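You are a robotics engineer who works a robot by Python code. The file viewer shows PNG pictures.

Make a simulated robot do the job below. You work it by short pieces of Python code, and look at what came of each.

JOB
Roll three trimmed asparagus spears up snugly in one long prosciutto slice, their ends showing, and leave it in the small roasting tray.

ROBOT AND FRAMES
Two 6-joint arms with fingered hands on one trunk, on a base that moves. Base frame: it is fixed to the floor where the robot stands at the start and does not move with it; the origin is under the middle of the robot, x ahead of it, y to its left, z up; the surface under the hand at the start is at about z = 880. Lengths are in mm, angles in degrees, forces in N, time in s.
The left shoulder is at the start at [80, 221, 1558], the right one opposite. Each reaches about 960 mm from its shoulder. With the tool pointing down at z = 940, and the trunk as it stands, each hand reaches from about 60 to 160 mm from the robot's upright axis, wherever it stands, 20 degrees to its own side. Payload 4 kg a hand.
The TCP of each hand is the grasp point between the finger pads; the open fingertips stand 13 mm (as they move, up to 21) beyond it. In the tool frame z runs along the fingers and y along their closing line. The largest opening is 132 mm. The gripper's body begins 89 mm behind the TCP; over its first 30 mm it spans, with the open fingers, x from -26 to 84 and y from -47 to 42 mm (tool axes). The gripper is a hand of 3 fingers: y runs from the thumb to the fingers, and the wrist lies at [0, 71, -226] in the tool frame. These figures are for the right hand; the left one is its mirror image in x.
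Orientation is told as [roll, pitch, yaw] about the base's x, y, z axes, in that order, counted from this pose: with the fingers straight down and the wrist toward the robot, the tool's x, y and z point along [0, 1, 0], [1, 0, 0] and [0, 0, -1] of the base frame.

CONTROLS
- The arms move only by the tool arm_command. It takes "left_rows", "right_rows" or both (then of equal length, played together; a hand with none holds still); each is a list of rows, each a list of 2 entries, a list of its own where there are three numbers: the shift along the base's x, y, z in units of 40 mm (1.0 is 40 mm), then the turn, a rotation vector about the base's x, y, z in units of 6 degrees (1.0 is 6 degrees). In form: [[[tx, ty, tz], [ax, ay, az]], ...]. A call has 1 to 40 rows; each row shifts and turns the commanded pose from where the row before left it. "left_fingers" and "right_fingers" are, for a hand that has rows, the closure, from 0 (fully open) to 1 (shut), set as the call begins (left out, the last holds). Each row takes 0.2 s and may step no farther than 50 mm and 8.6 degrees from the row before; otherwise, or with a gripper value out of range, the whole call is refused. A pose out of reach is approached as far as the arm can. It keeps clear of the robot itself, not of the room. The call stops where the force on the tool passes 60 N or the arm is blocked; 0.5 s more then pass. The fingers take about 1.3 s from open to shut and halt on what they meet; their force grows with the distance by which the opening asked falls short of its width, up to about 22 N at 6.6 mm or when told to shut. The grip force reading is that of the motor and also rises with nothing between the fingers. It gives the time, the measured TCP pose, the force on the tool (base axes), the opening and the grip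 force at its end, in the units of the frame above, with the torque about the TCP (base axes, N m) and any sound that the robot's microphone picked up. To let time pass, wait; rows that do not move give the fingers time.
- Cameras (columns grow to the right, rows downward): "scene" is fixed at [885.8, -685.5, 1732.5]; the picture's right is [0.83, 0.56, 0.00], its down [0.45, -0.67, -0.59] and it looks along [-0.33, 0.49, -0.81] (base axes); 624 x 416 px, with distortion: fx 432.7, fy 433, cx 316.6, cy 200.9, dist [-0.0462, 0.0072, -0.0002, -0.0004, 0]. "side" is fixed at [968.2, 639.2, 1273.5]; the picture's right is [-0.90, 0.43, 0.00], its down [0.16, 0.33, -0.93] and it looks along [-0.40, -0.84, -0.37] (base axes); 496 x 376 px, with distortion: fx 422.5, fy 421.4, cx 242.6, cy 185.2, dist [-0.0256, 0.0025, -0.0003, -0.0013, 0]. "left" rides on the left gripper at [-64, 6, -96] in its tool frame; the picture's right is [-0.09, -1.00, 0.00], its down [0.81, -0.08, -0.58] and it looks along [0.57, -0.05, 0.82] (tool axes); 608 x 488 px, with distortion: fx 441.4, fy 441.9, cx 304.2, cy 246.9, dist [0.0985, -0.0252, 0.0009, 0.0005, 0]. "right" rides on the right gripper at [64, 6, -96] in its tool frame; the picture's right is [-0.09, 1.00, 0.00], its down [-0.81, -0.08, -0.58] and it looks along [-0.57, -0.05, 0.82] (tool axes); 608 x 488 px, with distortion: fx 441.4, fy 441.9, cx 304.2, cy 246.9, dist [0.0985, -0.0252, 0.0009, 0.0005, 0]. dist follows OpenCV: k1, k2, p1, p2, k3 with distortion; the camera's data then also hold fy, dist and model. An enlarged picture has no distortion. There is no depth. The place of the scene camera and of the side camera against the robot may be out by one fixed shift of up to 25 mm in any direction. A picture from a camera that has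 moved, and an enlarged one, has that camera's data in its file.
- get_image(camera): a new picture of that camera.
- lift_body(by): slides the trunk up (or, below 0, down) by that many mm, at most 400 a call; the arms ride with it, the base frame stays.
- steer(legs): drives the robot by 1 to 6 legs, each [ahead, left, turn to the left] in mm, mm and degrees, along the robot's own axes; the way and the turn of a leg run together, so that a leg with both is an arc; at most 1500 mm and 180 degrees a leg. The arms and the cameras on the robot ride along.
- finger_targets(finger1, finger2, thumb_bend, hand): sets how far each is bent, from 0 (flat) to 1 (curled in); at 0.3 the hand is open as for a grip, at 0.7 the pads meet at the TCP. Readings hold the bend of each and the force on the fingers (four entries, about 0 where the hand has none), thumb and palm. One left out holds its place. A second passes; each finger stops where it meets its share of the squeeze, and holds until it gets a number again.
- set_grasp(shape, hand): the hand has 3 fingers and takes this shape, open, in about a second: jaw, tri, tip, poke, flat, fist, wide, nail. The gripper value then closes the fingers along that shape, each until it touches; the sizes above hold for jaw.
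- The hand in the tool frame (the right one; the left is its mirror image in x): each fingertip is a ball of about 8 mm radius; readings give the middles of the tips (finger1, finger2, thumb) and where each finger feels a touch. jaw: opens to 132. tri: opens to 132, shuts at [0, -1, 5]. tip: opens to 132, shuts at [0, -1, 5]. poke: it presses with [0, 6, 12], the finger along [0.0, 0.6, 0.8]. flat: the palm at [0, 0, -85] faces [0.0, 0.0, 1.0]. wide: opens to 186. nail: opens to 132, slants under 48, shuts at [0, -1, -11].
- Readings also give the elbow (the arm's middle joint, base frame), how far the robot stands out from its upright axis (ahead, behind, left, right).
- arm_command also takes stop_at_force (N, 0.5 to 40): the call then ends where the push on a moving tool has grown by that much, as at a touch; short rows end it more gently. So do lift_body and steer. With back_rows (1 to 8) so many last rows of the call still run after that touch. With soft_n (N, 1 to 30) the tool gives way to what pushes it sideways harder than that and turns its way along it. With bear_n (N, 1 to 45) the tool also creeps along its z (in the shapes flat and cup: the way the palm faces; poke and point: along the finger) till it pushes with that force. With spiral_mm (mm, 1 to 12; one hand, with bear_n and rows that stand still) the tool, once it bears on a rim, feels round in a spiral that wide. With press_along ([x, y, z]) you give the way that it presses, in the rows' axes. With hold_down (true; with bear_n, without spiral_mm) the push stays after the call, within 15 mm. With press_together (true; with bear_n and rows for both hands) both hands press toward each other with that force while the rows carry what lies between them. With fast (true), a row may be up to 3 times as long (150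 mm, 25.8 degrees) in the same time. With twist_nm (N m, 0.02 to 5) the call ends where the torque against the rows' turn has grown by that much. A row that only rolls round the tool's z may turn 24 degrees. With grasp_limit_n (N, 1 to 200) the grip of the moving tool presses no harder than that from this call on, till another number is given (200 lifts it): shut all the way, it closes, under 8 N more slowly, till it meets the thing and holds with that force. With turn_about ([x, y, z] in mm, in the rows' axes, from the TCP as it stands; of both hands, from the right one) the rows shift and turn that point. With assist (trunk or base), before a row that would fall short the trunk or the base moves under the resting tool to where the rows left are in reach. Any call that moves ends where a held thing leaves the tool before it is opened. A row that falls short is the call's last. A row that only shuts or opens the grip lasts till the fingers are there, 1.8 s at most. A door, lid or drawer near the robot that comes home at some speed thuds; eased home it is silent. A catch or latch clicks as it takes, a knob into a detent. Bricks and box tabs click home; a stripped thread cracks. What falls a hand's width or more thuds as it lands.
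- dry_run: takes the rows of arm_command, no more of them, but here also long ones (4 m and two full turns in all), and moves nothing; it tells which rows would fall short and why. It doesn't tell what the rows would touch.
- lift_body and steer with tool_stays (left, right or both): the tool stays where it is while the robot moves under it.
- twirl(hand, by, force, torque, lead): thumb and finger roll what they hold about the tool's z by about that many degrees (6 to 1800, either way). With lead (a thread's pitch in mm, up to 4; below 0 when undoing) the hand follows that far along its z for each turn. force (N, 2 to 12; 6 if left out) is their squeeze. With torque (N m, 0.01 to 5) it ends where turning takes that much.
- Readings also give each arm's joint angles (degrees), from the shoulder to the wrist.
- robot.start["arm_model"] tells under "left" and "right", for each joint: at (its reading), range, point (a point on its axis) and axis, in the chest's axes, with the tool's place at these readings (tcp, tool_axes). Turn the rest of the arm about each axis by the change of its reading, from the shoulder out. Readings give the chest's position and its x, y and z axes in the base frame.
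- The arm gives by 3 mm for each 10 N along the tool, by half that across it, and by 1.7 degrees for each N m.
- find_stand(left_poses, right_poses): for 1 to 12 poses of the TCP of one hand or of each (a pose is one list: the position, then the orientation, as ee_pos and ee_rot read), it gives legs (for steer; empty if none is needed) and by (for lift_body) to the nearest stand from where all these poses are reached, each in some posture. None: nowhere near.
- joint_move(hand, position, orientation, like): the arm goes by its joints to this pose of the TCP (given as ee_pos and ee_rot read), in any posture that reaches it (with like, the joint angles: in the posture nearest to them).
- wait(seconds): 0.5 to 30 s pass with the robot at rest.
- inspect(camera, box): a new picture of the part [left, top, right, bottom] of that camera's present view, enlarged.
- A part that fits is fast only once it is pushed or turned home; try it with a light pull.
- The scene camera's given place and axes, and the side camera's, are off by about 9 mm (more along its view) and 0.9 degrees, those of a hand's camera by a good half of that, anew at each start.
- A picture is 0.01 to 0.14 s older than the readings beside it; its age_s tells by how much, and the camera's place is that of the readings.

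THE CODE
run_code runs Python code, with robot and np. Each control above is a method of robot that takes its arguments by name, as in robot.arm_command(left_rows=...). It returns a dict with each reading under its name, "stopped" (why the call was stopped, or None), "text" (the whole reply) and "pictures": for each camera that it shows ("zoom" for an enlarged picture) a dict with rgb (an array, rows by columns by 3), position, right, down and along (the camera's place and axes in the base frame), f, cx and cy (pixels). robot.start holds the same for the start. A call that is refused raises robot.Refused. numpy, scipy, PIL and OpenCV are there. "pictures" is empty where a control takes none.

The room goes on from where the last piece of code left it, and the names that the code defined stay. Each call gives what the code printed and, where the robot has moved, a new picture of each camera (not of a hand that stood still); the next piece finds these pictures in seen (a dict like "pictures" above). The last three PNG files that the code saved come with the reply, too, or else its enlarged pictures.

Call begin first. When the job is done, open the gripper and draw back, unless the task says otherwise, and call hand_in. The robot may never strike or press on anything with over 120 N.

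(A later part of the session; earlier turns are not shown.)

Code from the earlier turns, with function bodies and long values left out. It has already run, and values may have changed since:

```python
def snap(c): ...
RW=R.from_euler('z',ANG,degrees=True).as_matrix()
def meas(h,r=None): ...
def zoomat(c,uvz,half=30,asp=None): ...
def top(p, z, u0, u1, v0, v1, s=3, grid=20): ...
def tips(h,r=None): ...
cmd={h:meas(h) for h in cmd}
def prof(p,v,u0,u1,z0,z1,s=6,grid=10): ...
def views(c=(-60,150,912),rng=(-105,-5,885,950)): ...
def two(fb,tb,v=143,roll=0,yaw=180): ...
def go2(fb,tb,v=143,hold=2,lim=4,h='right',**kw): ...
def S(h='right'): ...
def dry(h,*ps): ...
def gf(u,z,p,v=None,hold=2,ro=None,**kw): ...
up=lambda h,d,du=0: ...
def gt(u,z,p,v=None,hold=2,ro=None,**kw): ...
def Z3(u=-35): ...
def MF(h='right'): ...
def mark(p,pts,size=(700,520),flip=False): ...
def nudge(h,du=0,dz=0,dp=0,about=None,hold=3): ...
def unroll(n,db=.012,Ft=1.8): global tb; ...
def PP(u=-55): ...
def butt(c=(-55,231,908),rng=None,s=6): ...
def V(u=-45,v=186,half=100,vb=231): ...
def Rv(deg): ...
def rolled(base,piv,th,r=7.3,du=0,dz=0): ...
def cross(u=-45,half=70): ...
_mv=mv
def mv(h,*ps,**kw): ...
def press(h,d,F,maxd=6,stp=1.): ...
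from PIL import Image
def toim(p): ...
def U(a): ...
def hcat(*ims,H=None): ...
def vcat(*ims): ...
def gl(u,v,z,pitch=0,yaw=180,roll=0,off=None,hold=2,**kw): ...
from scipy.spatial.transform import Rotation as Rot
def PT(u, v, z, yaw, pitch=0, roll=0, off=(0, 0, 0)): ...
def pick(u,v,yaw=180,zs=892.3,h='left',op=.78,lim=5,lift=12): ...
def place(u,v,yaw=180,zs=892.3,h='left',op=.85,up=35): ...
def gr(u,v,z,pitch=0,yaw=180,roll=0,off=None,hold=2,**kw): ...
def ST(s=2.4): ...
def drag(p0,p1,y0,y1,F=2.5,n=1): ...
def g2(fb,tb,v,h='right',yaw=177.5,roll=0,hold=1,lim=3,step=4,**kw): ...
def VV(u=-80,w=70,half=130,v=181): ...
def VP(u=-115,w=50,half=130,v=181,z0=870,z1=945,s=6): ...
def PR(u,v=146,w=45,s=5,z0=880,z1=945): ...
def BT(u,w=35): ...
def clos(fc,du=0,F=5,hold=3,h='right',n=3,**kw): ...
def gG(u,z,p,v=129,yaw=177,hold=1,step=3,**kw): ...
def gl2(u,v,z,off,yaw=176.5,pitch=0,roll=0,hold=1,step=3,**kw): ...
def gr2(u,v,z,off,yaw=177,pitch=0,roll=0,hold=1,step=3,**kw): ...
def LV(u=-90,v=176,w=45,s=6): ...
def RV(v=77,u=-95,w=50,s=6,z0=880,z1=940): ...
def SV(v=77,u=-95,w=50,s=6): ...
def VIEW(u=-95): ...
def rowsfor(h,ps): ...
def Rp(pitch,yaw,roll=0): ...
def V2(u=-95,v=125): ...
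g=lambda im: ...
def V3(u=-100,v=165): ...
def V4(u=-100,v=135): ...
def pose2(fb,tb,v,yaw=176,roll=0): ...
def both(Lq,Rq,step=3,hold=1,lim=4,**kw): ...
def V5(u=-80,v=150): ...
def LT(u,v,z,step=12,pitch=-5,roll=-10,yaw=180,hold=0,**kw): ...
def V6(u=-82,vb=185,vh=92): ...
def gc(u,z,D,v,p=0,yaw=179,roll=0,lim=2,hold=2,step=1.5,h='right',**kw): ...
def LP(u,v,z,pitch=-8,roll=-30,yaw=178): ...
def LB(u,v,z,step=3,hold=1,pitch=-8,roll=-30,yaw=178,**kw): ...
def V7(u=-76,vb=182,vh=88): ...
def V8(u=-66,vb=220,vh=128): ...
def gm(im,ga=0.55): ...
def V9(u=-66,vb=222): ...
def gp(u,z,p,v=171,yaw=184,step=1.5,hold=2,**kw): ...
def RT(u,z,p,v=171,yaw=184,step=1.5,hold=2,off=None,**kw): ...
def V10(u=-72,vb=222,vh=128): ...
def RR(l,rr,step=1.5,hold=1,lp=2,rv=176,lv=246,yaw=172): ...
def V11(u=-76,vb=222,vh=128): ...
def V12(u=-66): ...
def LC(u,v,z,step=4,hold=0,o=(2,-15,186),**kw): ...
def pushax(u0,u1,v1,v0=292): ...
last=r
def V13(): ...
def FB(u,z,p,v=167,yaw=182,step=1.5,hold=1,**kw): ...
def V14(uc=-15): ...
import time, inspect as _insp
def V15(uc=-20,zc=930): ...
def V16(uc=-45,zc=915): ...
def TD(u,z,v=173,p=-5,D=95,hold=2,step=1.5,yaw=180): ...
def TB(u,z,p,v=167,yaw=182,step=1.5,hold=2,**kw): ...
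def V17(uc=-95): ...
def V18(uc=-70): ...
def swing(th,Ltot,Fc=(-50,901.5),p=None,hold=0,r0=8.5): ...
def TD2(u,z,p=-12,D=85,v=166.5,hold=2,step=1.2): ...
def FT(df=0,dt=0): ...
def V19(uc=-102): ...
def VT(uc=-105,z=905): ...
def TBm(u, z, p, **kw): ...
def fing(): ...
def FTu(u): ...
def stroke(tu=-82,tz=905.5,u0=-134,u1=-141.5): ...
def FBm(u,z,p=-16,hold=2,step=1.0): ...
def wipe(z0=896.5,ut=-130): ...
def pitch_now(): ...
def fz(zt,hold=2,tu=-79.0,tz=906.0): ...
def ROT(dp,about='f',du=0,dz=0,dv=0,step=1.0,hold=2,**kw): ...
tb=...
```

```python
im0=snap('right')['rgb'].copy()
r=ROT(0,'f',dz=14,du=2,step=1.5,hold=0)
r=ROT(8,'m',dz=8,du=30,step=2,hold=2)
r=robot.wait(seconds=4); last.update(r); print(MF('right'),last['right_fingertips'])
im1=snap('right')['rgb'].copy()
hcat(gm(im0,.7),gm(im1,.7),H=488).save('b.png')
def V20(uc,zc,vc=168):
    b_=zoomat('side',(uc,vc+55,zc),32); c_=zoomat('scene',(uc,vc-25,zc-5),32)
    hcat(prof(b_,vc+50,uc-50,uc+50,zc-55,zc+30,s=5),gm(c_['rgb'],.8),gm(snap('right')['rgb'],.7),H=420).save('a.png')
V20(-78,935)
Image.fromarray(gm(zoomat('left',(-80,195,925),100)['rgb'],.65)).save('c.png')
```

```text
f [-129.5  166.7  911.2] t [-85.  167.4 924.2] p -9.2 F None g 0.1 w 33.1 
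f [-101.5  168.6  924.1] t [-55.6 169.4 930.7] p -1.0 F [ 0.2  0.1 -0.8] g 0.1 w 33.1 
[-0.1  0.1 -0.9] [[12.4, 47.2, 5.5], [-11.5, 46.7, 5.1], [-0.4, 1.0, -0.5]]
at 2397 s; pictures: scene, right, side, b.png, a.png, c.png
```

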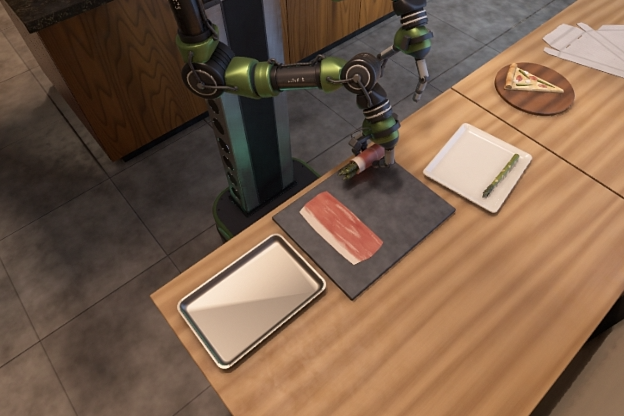

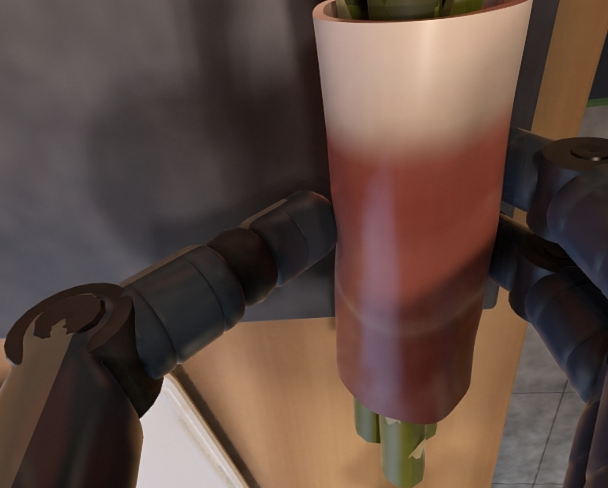

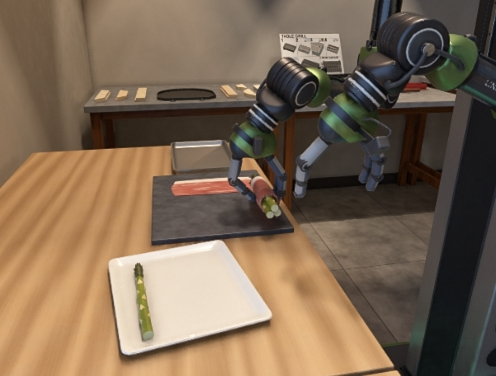

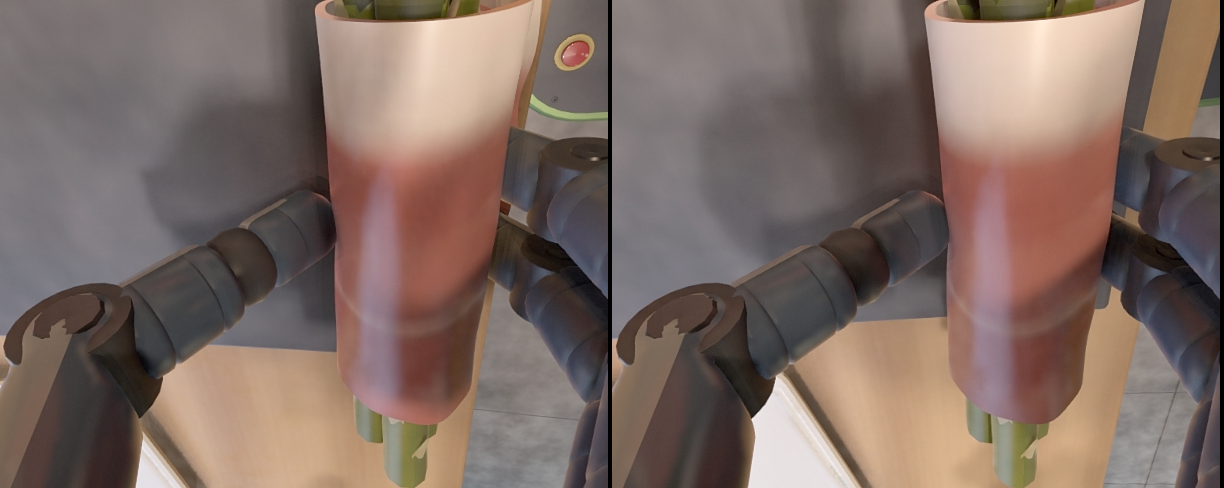

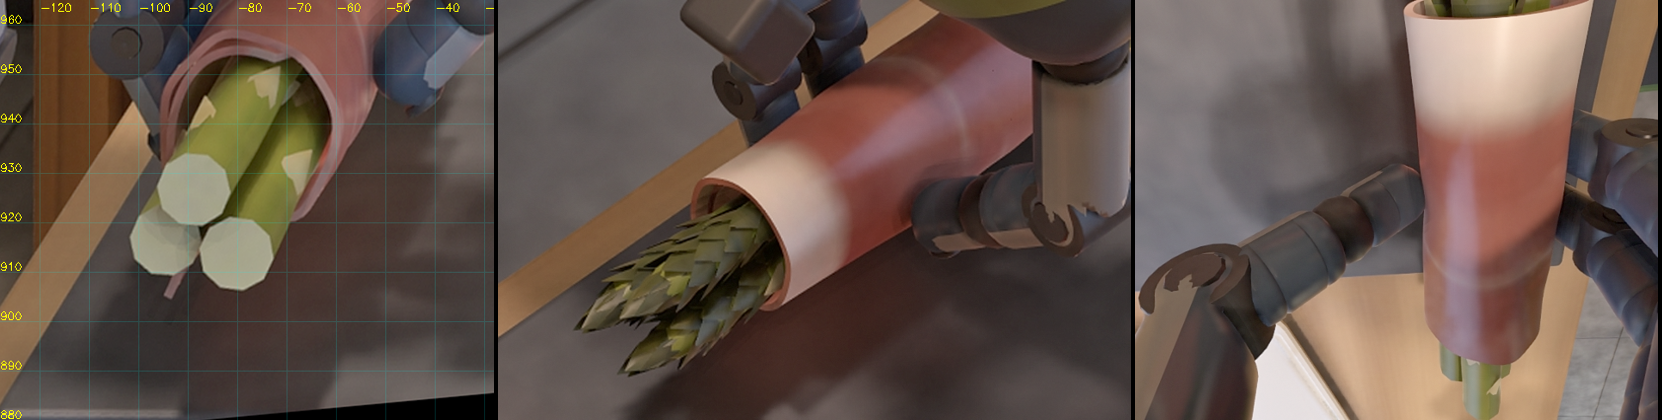

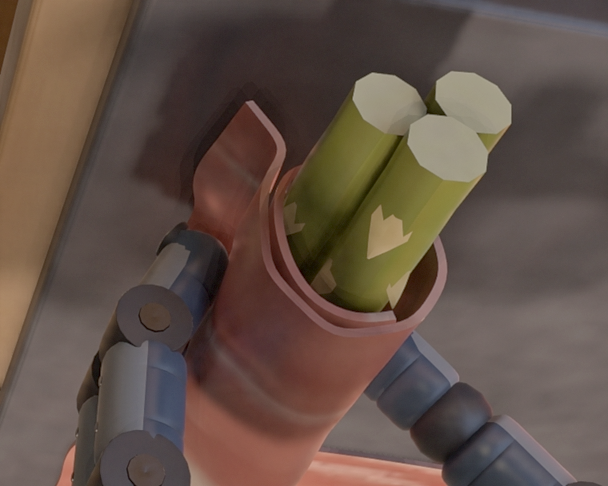

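```python
r=ROT(0,'m',dz=22,du=40,step=2.5,hold=1)
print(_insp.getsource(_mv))
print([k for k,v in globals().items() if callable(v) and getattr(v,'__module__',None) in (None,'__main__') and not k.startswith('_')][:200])
p_=snap('scene')
Image.fromarray(top(p_,0,-1400,0,-900,700,s=0.55,grid=100)).save('b.png')
```

```text
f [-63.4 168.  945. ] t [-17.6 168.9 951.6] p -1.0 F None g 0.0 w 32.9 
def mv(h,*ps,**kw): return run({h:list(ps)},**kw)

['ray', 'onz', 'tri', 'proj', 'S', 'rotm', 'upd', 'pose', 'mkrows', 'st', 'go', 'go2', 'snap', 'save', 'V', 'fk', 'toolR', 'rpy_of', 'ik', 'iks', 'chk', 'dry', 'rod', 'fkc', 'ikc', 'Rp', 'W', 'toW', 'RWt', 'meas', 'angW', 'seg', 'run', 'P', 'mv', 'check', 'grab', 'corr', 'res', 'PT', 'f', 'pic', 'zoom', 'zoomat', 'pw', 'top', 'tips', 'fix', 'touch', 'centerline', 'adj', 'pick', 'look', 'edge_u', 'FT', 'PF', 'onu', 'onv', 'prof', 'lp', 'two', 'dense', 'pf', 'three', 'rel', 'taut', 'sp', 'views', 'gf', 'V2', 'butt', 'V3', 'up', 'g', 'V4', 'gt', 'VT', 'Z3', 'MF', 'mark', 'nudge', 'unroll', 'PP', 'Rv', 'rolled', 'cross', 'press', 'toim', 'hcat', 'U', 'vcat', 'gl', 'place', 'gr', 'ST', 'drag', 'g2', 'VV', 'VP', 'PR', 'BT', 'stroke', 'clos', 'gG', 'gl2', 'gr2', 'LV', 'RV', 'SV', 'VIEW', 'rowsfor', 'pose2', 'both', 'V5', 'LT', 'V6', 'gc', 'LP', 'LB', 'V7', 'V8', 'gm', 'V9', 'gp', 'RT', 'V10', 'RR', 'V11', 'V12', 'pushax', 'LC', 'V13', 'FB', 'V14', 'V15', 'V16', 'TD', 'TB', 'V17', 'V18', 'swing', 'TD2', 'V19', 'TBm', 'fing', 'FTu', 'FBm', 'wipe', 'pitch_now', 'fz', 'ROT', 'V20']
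at 2401 s; pictures: scene, right, side, b.png
```

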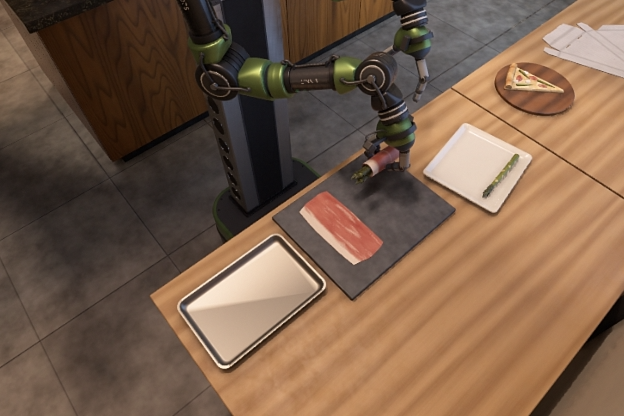

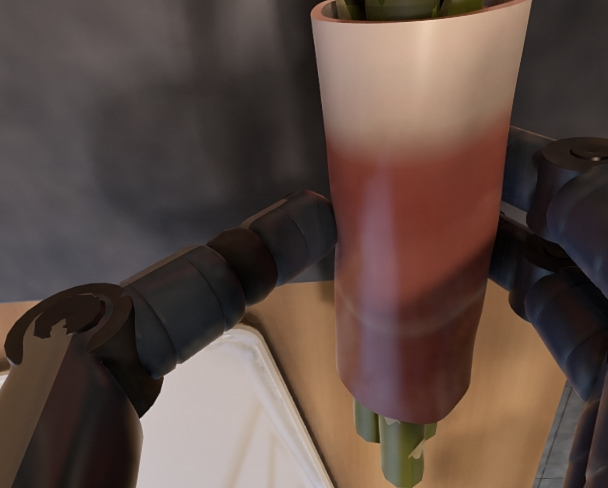

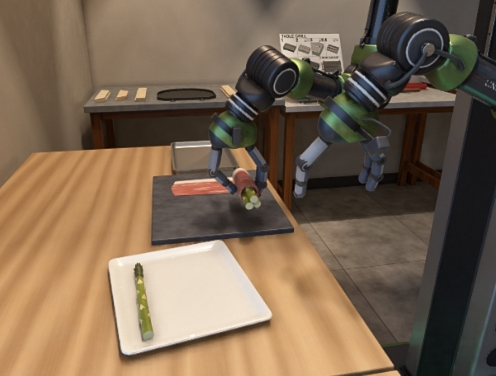

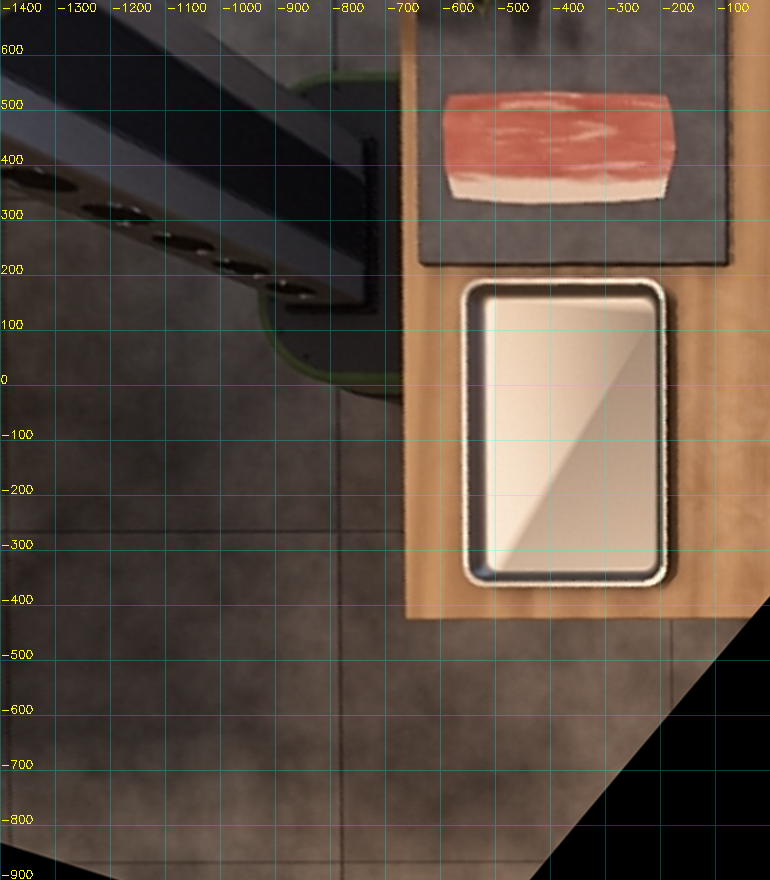

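```python
r=robot.steer(legs=[[0,-260,0]]); last.update(r)
print(r['stopped'],r['clock'],r['chest position'],r['chest axes'])
for h in ('left','right'):
    cmd[h]=meas(h,r)
print(tips('right').round(1),last['right_fingertips'],np.round(np.array(r['right_ft_force'])@RW,1))
```

```text
None 2403.2 [109.2, -168.1, 1487.3] [[0.9654, -0.2608, -0.0013], [0.2608, 0.9654, -0.0035], [0.0021, 0.003, 1.0]]
[[-62.9 -94.7 944.6]
 [-62.5 -70.8 944.9]
 [-16.8 -81.9 951.3]] [[12.4, 47.2, 5.5], [-11.5, 46.7, 5.1], [-0.4, 1.0, -0.5]] [-0.9 -0.5 -1.3]
at 2403 s; pictures: scene, right, left, side
```

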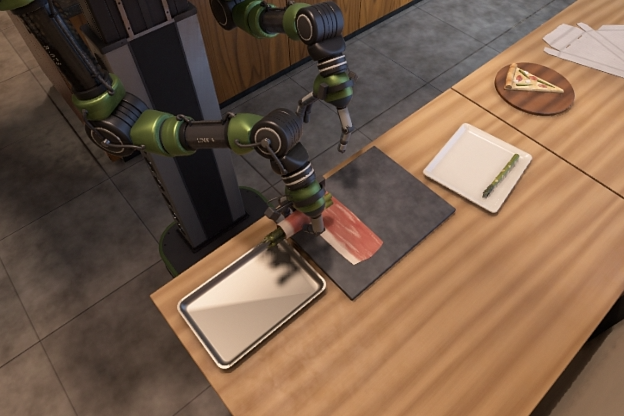

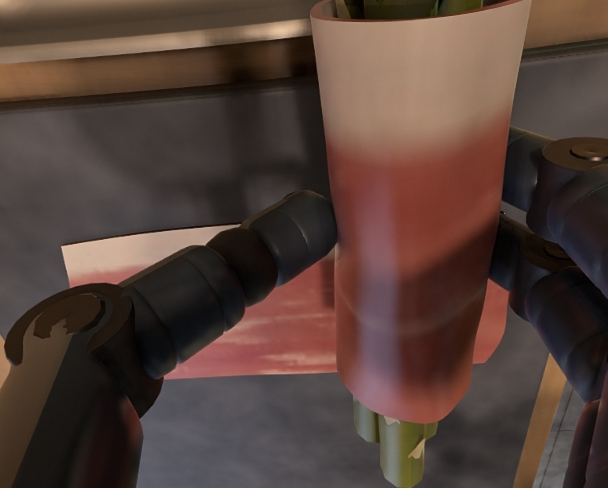

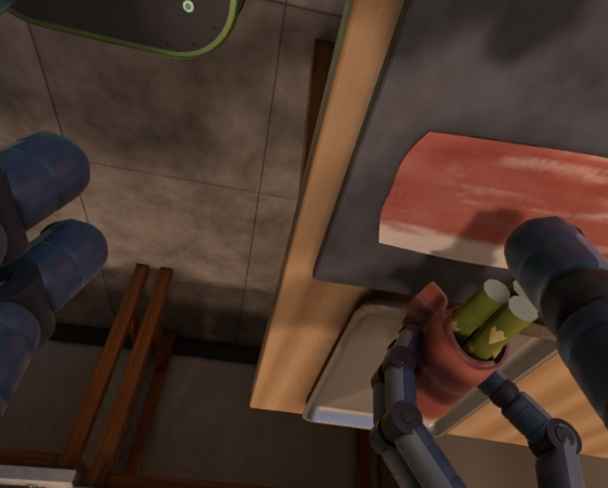

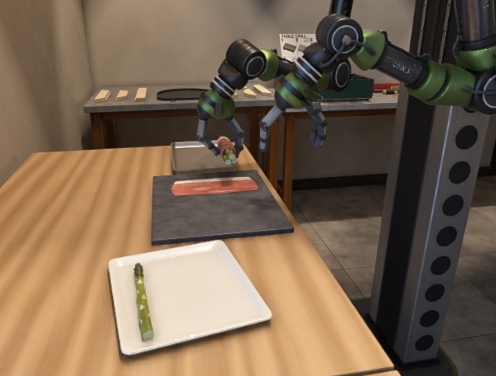

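```python
r=ROT(0,'m',dv=-166,du=50,step=5,hold=2)
c,Rc=cmd['right']
def shifted(du,dz,dp=0):
    return (c+RW@np.array([du,0,dz]),Rot.from_rotvec(RW[:,1]*np.radians(dp)).as_matrix()@Rc)
d=robot.dry_run(right_rows=rowsfor('right',[shifted(125,0),shifted(125,-35),shifted(60,-45),shifted(0,-52,8)]));print(d['text'][:300])
for o in [(2,-15,186),(2,-10,195),(10,-15,195)]:
    d=robot.dry_run(left_rows=rowsfor('left',[LP(-40,0,1010,*o),LP(0,-70,1000,*o)]));print(o,d['text'][:200])
def V21(uc,zc=905,vb=-200):
    b_=zoomat('side',(uc,vb,zc),24); c_=zoomat('scene',(uc,-262,zc-5),42)
    hcat(prof(b_,vb,uc-55,uc+55,872,955,s=5),gm(c_['rgb'],.8),gm(snap('right')['rgb'],.7),H=415).save('a.png')
V21(10,935)
```

```text
f [ -11.1 -252.6  946.4] t [  34.7 -251.9  952.9] p -0.9 F [ 0.1  0.  -1.1] g 0.1 w 32.6 
every row is in reach
right fingertips at the last pose, as now bent (base frame): [[536.0, -474.0, 900.0], [542.0, -451.0, 900.0], [583.0, -475.0, 901.0]]
(2, -15, 186) every row is in reach
left fingertips at the last pose, as now bent (base frame): [[480.0, -262.0, 1000.0], [477.0, -285.0, 1006.0], [596.0, -294.0, 999.0]]
(2, -10, 195) every row is in reach
left fingertips at the last pose, as now bent (base frame): [[476.0, -281.0, 1001.0], [477.0, -305.0, 1005.0], [596.0, -294.0, 999.0]]
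(10, -15, 195) every row is in reach
left fingertips at the last pose, as now bent (base frame): [[478.0, -277.0, 1016.0], [479.0, -300.0, 1022.0], [596.0, -294.0, 999.0]]
at 2412 s; pictures: scene, right, left, side, a.png
```

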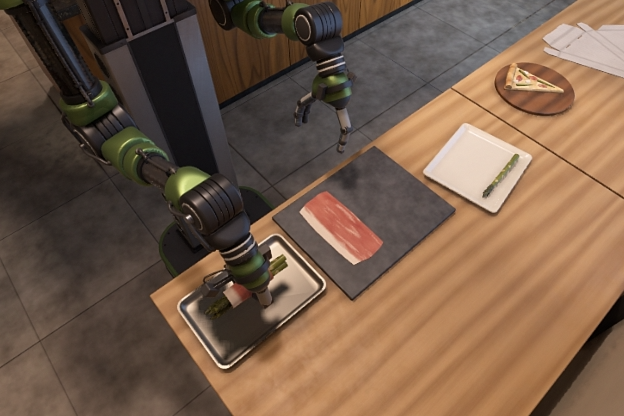

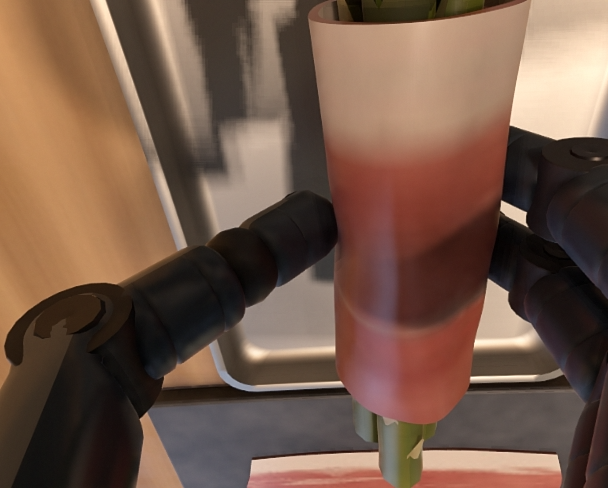

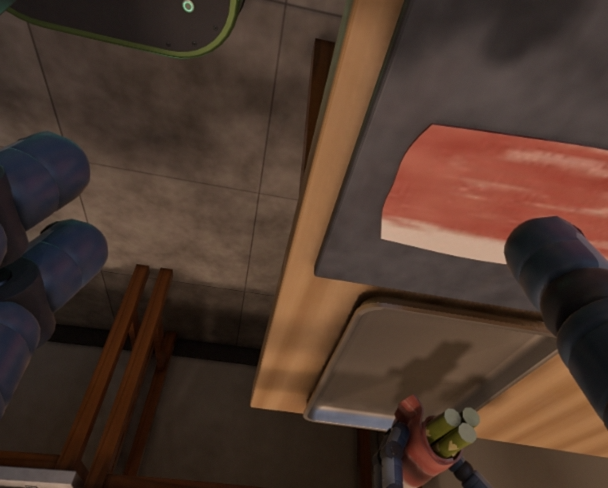

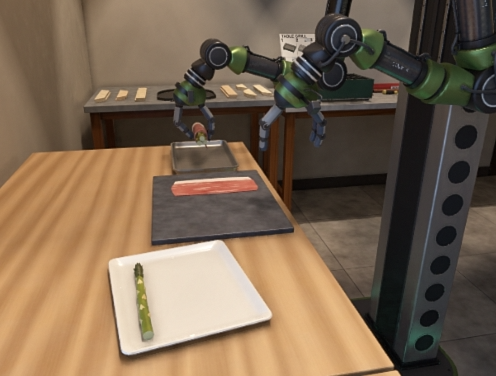

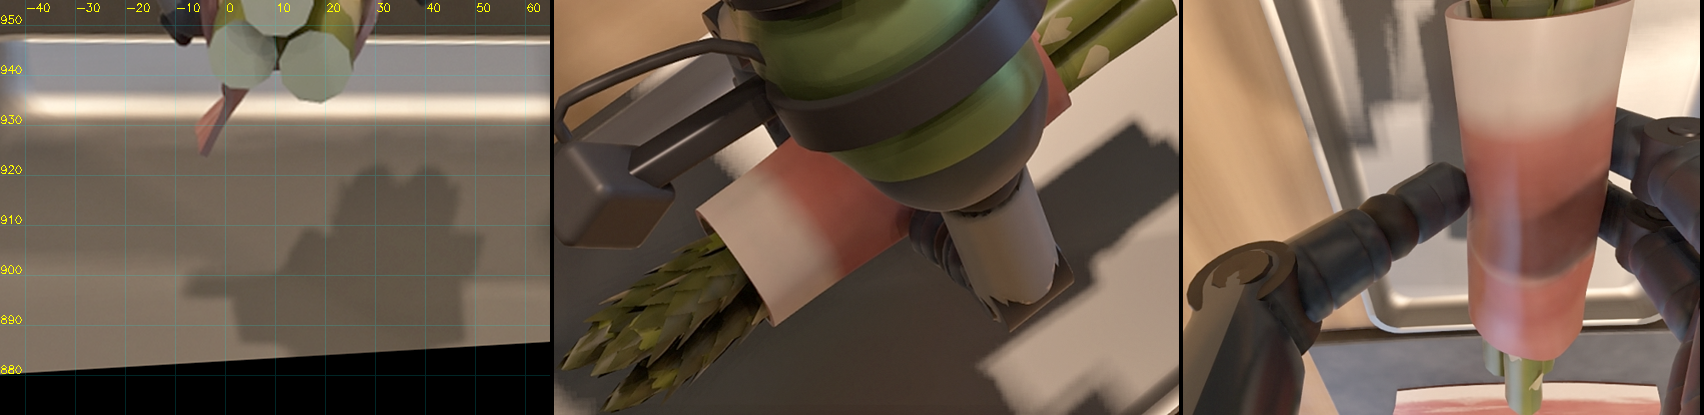

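```python
LC(-30,20,1010,step=10)
LC(55,-85,975,step=8,hold=1)
r=ROT(-6,'f',du=53,dz=-10,step=3,hold=0)
r=ROT(0,'f',dz=-22,step=2,hold=2)
def V22(uc,zc=898,vb=-205):
    b_=zoomat('side',(uc,vb,zc+8),26)
    l_=zoomat('left',(uc,-215,zc),75)
    hcat(prof(b_,vb,uc-55,uc+55,872,945,s=6),gm(l_['rgb'],.6),gm(snap('right')['rgb'],.7),H=440).save('a.png')
V22(55,905)
```

```text
LB [ -31.2   15.6 1006.5] F [ 0.2 -0.3  0.4] FR [ 0.6  0.3 -0.8] 
LB [ 56.5 -89.7 973.5] F [0.4 0.1 0.1] FR [ 0.  -0.8 -1.6] 
f [  42.3 -253.9  936. ] t [  83.1 -253.3  947.5] p -6.7 F None g 0.0 w 29.0 
f [  45.6 -254.2  914.2] t [  86.4 -253.6  925.7] p -6.7 F [-0.4 -0.3 -1. ] g 0.1 w 28.7
at 2425 s; pictures: scene, right, left, side, a.png
```

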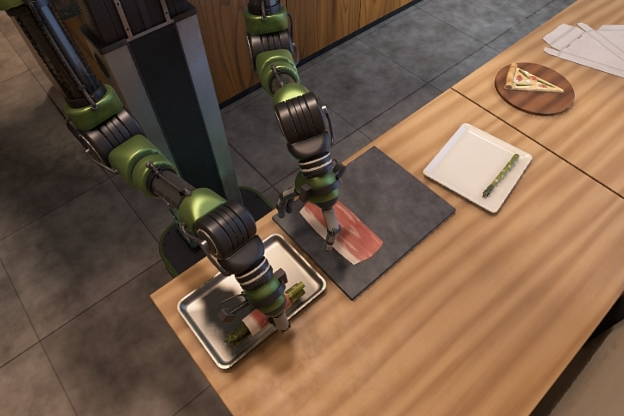

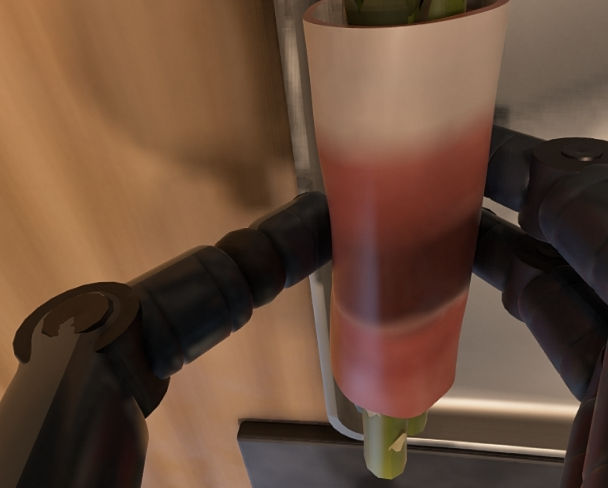

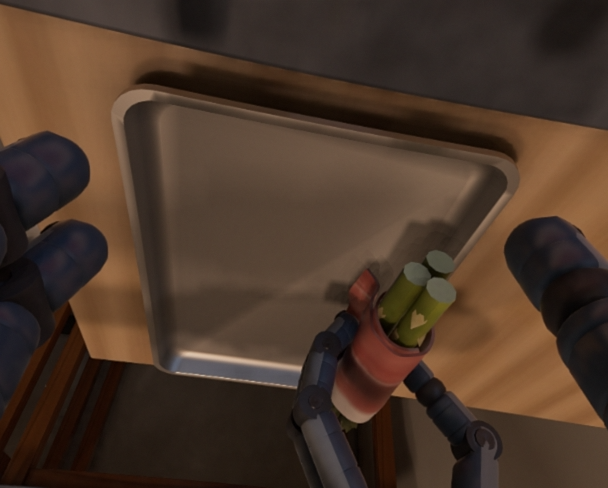

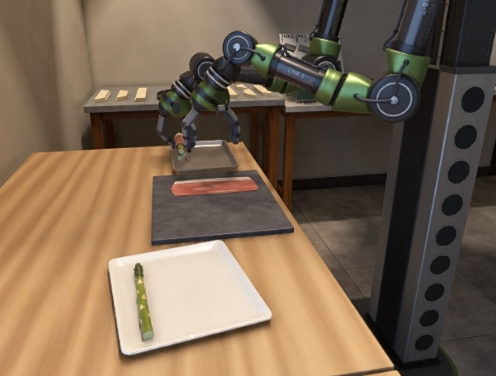

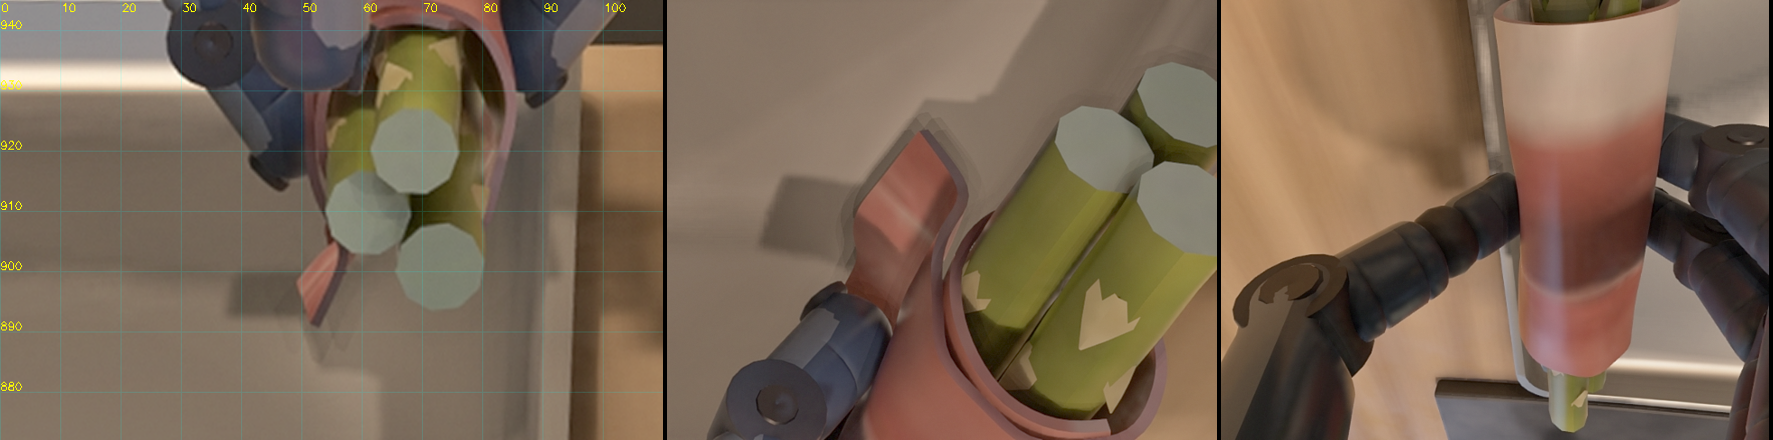

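```python
r=ROT(1.5,'f',du=-14,dz=-7,step=1.6,hold=0)
r=ROT(2,'f',du=-28,dz=-7,step=1.6,hold=2)
V22(18,895)
```

```text
f [  30.6 -254.1  907.2] t [  71.7 -253.7  917.6] p -5.2 F None g 0.0 w 28.7 
f [   3.  -251.3  898.5] t [  44.3 -250.8  907.8] p -3.6 F [-0.1  0.2 -1.2] g 0.0 w 28.7
at 2432 s; pictures: scene, right, side, a.png
```

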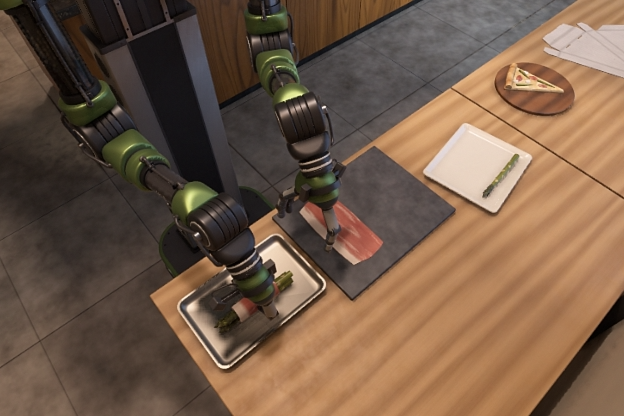

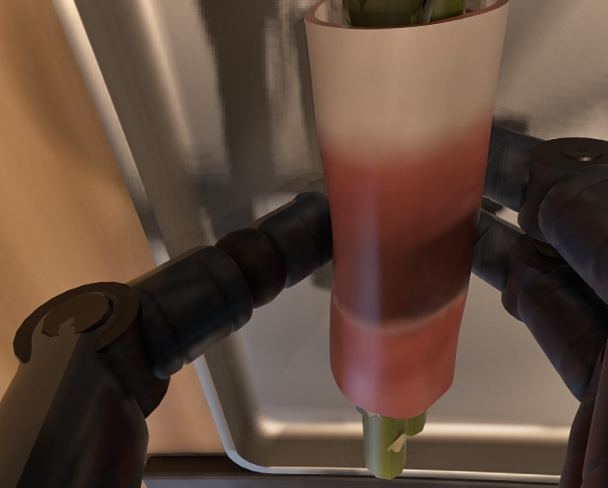

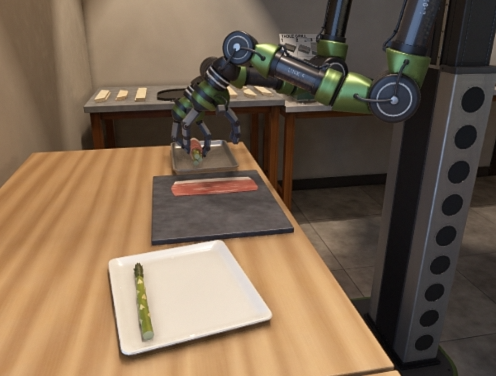

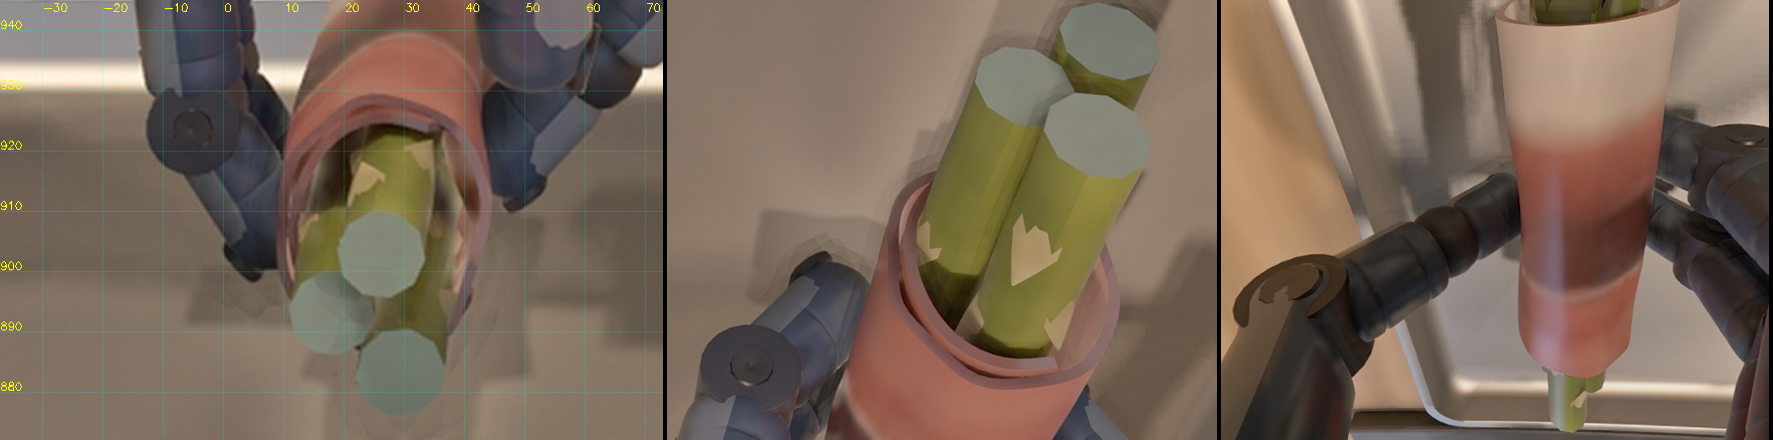

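```python
for k in range(5):
    r=ROT(0.7,'f',du=-5,dz=-1.8,step=1.2,hold=3)
    if MF('right')[2]>-0.25: break
V22(0,893)
```

```text
f [  -2.7 -251.3  896.8] t [  38.8 -250.9  905.4] p -2.6 F [ 0.3 -0.2 -1. ] g 0.0 w 28.7 
f [  -7.5 -252.2  896. ] t [  34.  -251.7  904.2] p -2.1 F [ 0.7 -0.3  0.9] g 0.0 w 28.7
at 2435 s; pictures: scene, right, side, a.png
```

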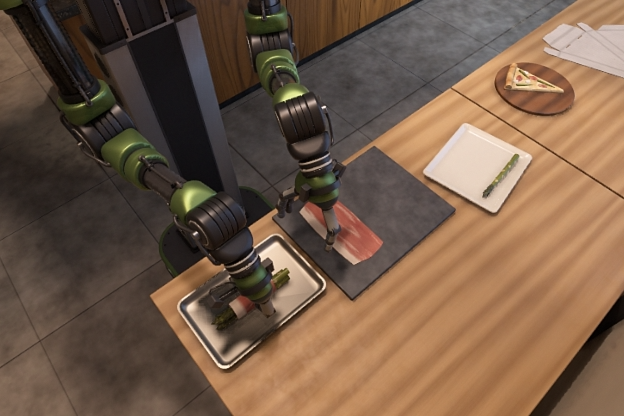

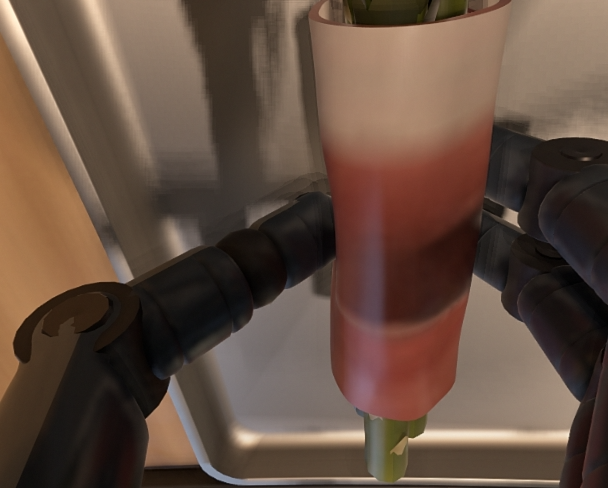

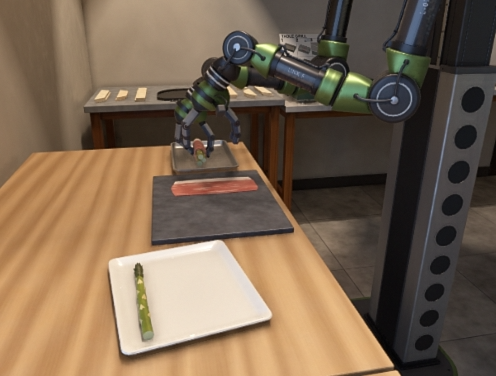

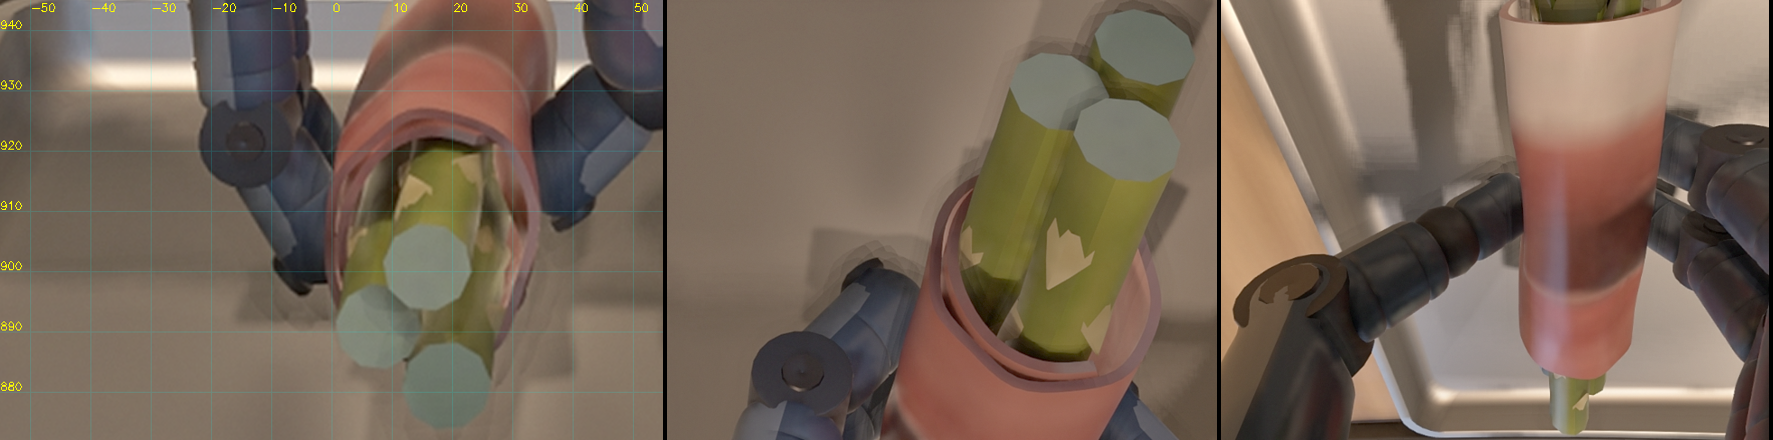

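```python
print(last['right_bend'],last['right_fingertips'])
r=ROT(-3,'t',dz=0.5,step=1.0,hold=3)
FT(-0.02)
r=robot.wait(seconds=0.6); last.update(r); print(MF('right'))
V22(5,893)
```

```text
[0.48, 0.48, 0.79] [[12.3, 44.9, 4.7], [-11.7, 45.2, 5.0], [-0.3, 3.2, -1.8]]
f [  -7.5 -252.3  894.3] t [  32.8 -252.4  905.2] p -4.9 F [ 0.4 -0.2  1.8] g 0.1 w 28.3 
FT [0.46, 0.46, 0.79] f [ -10.4 -251.3  893.9] t [  32.7 -252.1  905.1] g 0.1
[ 0.5 -0.   0.7]
at 2438 s; pictures: scene, side, a.png
```

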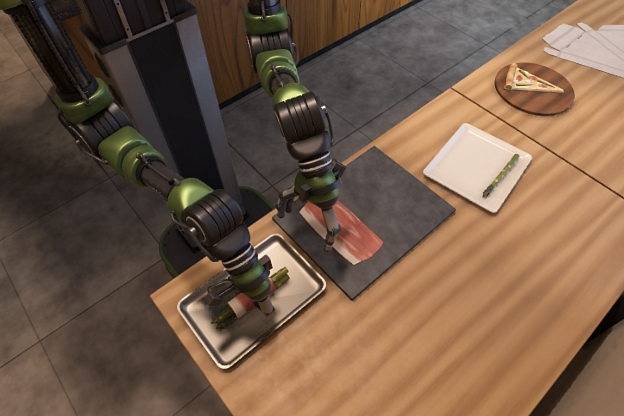

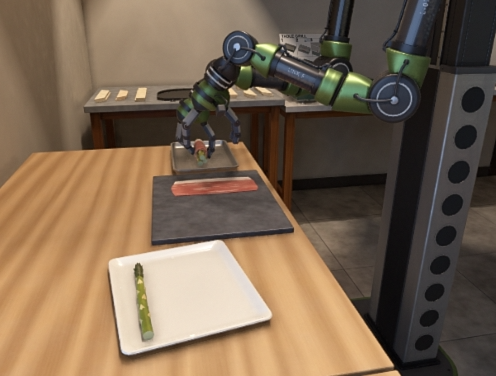

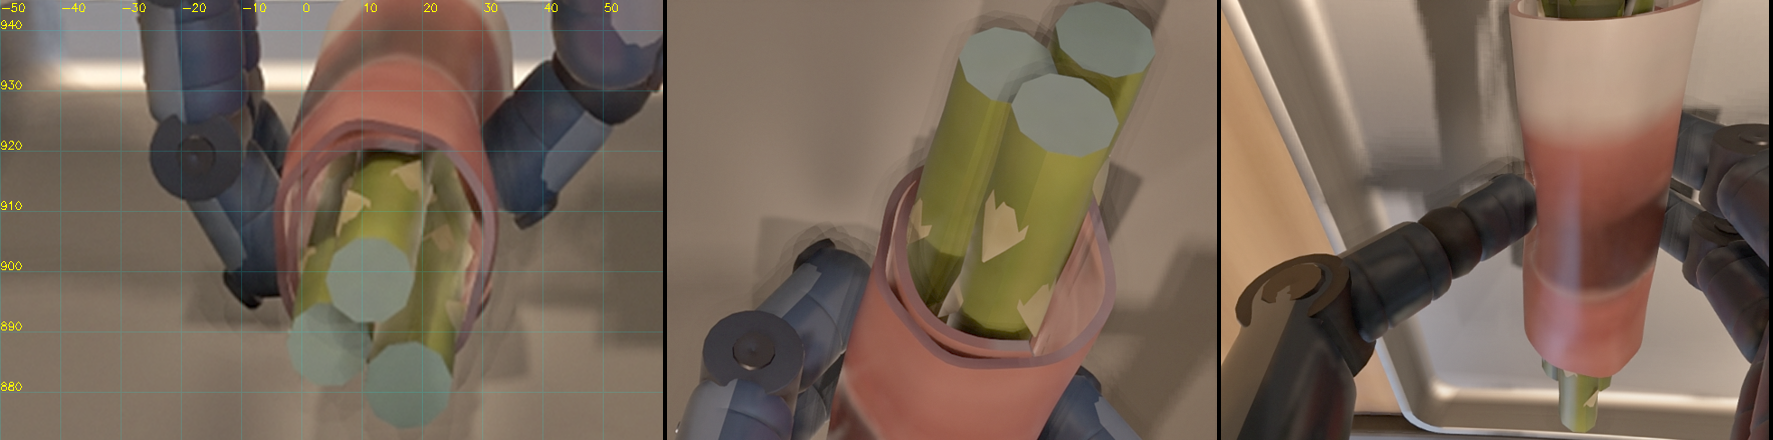

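```python
FT(-0.02)
FT(-0.02)
r=robot.wait(seconds=0.6); last.update(r); print(MF('right'))
V22(5,893)
```

```text
FT [0.44, 0.43, 0.79] f [ -13.9 -251.8  893.7] t [  32.  -252.1  905.7] g 0.5
FT [0.43, 0.41, 0.79] f [ -17.5 -252.   893.6] t [  32.  -252.2  905.8] g 0.4
[0.3 0.  1. ]
at 2441 s; pictures: scene, right, side, a.png
```

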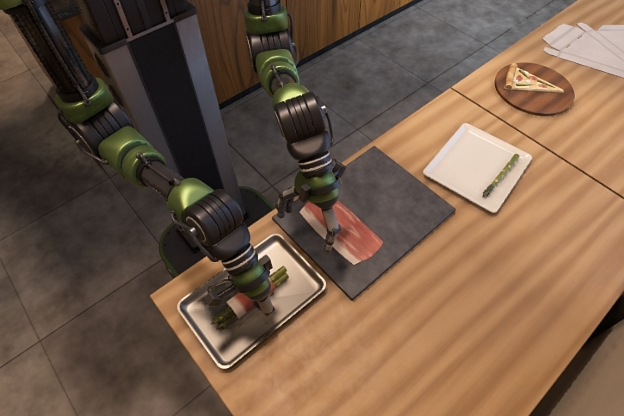

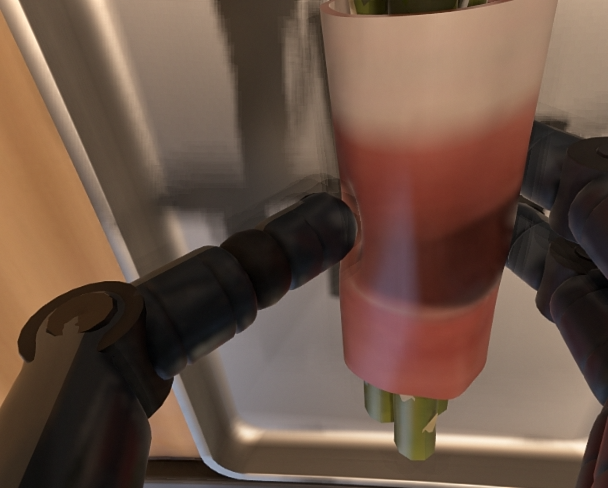

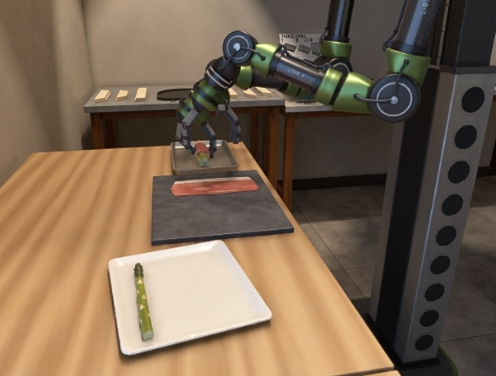

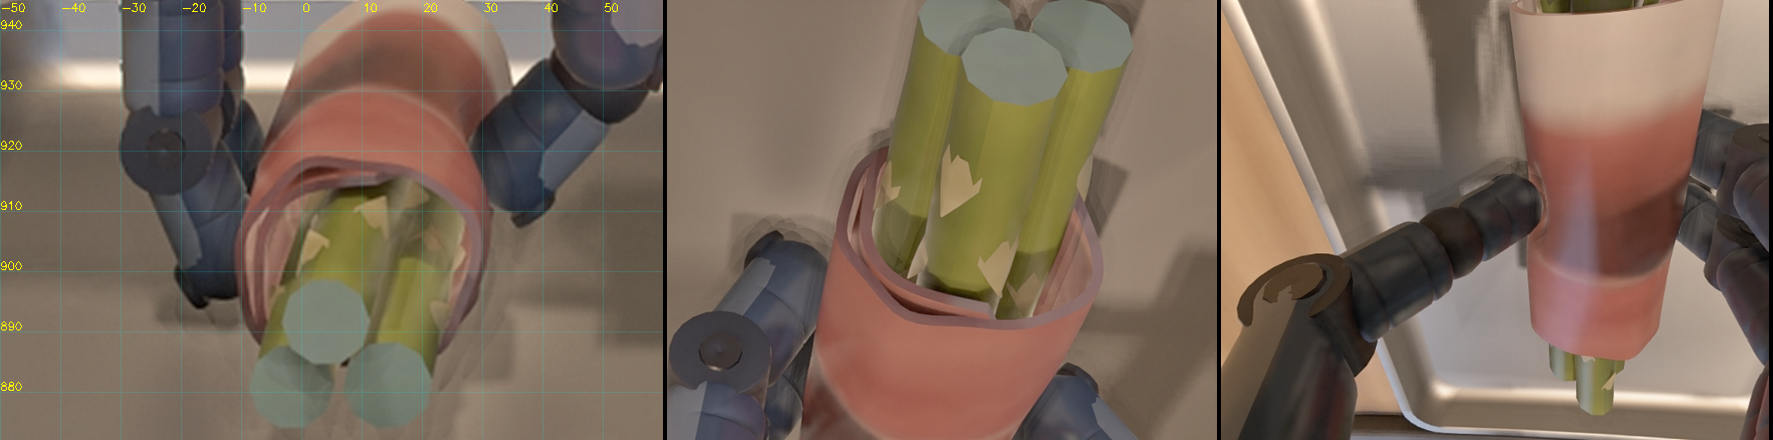

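```python
r=ROT(0,'t',dz=0.8,step=1.0,hold=1)
FT(0,-0.05)
FT(0,-0.06)
FT(-0.04)
r=robot.wait(seconds=2); last.update(r); print(MF('right'))
V22(8,893)
```

```text
f [ -17.5 -251.9  893.6] t [  32.  -252.1  905.8] p -4.9 F None g 0.7 w 35.8 
FT [0.43, 0.41, 0.75] f [ -17.5 -251.9  893.6] t [  39.8 -251.4  901.9] g 0.7
FT [0.43, 0.41, 0.69] f [ -17.5 -251.9  893.6] t [  47.4 -252.   900.6] g 0.6
FT [0.38, 0.38, 0.69] f [ -23.  -252.5  893.4] t [  47.5 -253.   902. ] g 1.5
[0.  0.  1.2]
at 2447 s; pictures: scene, right, side, a.png
```

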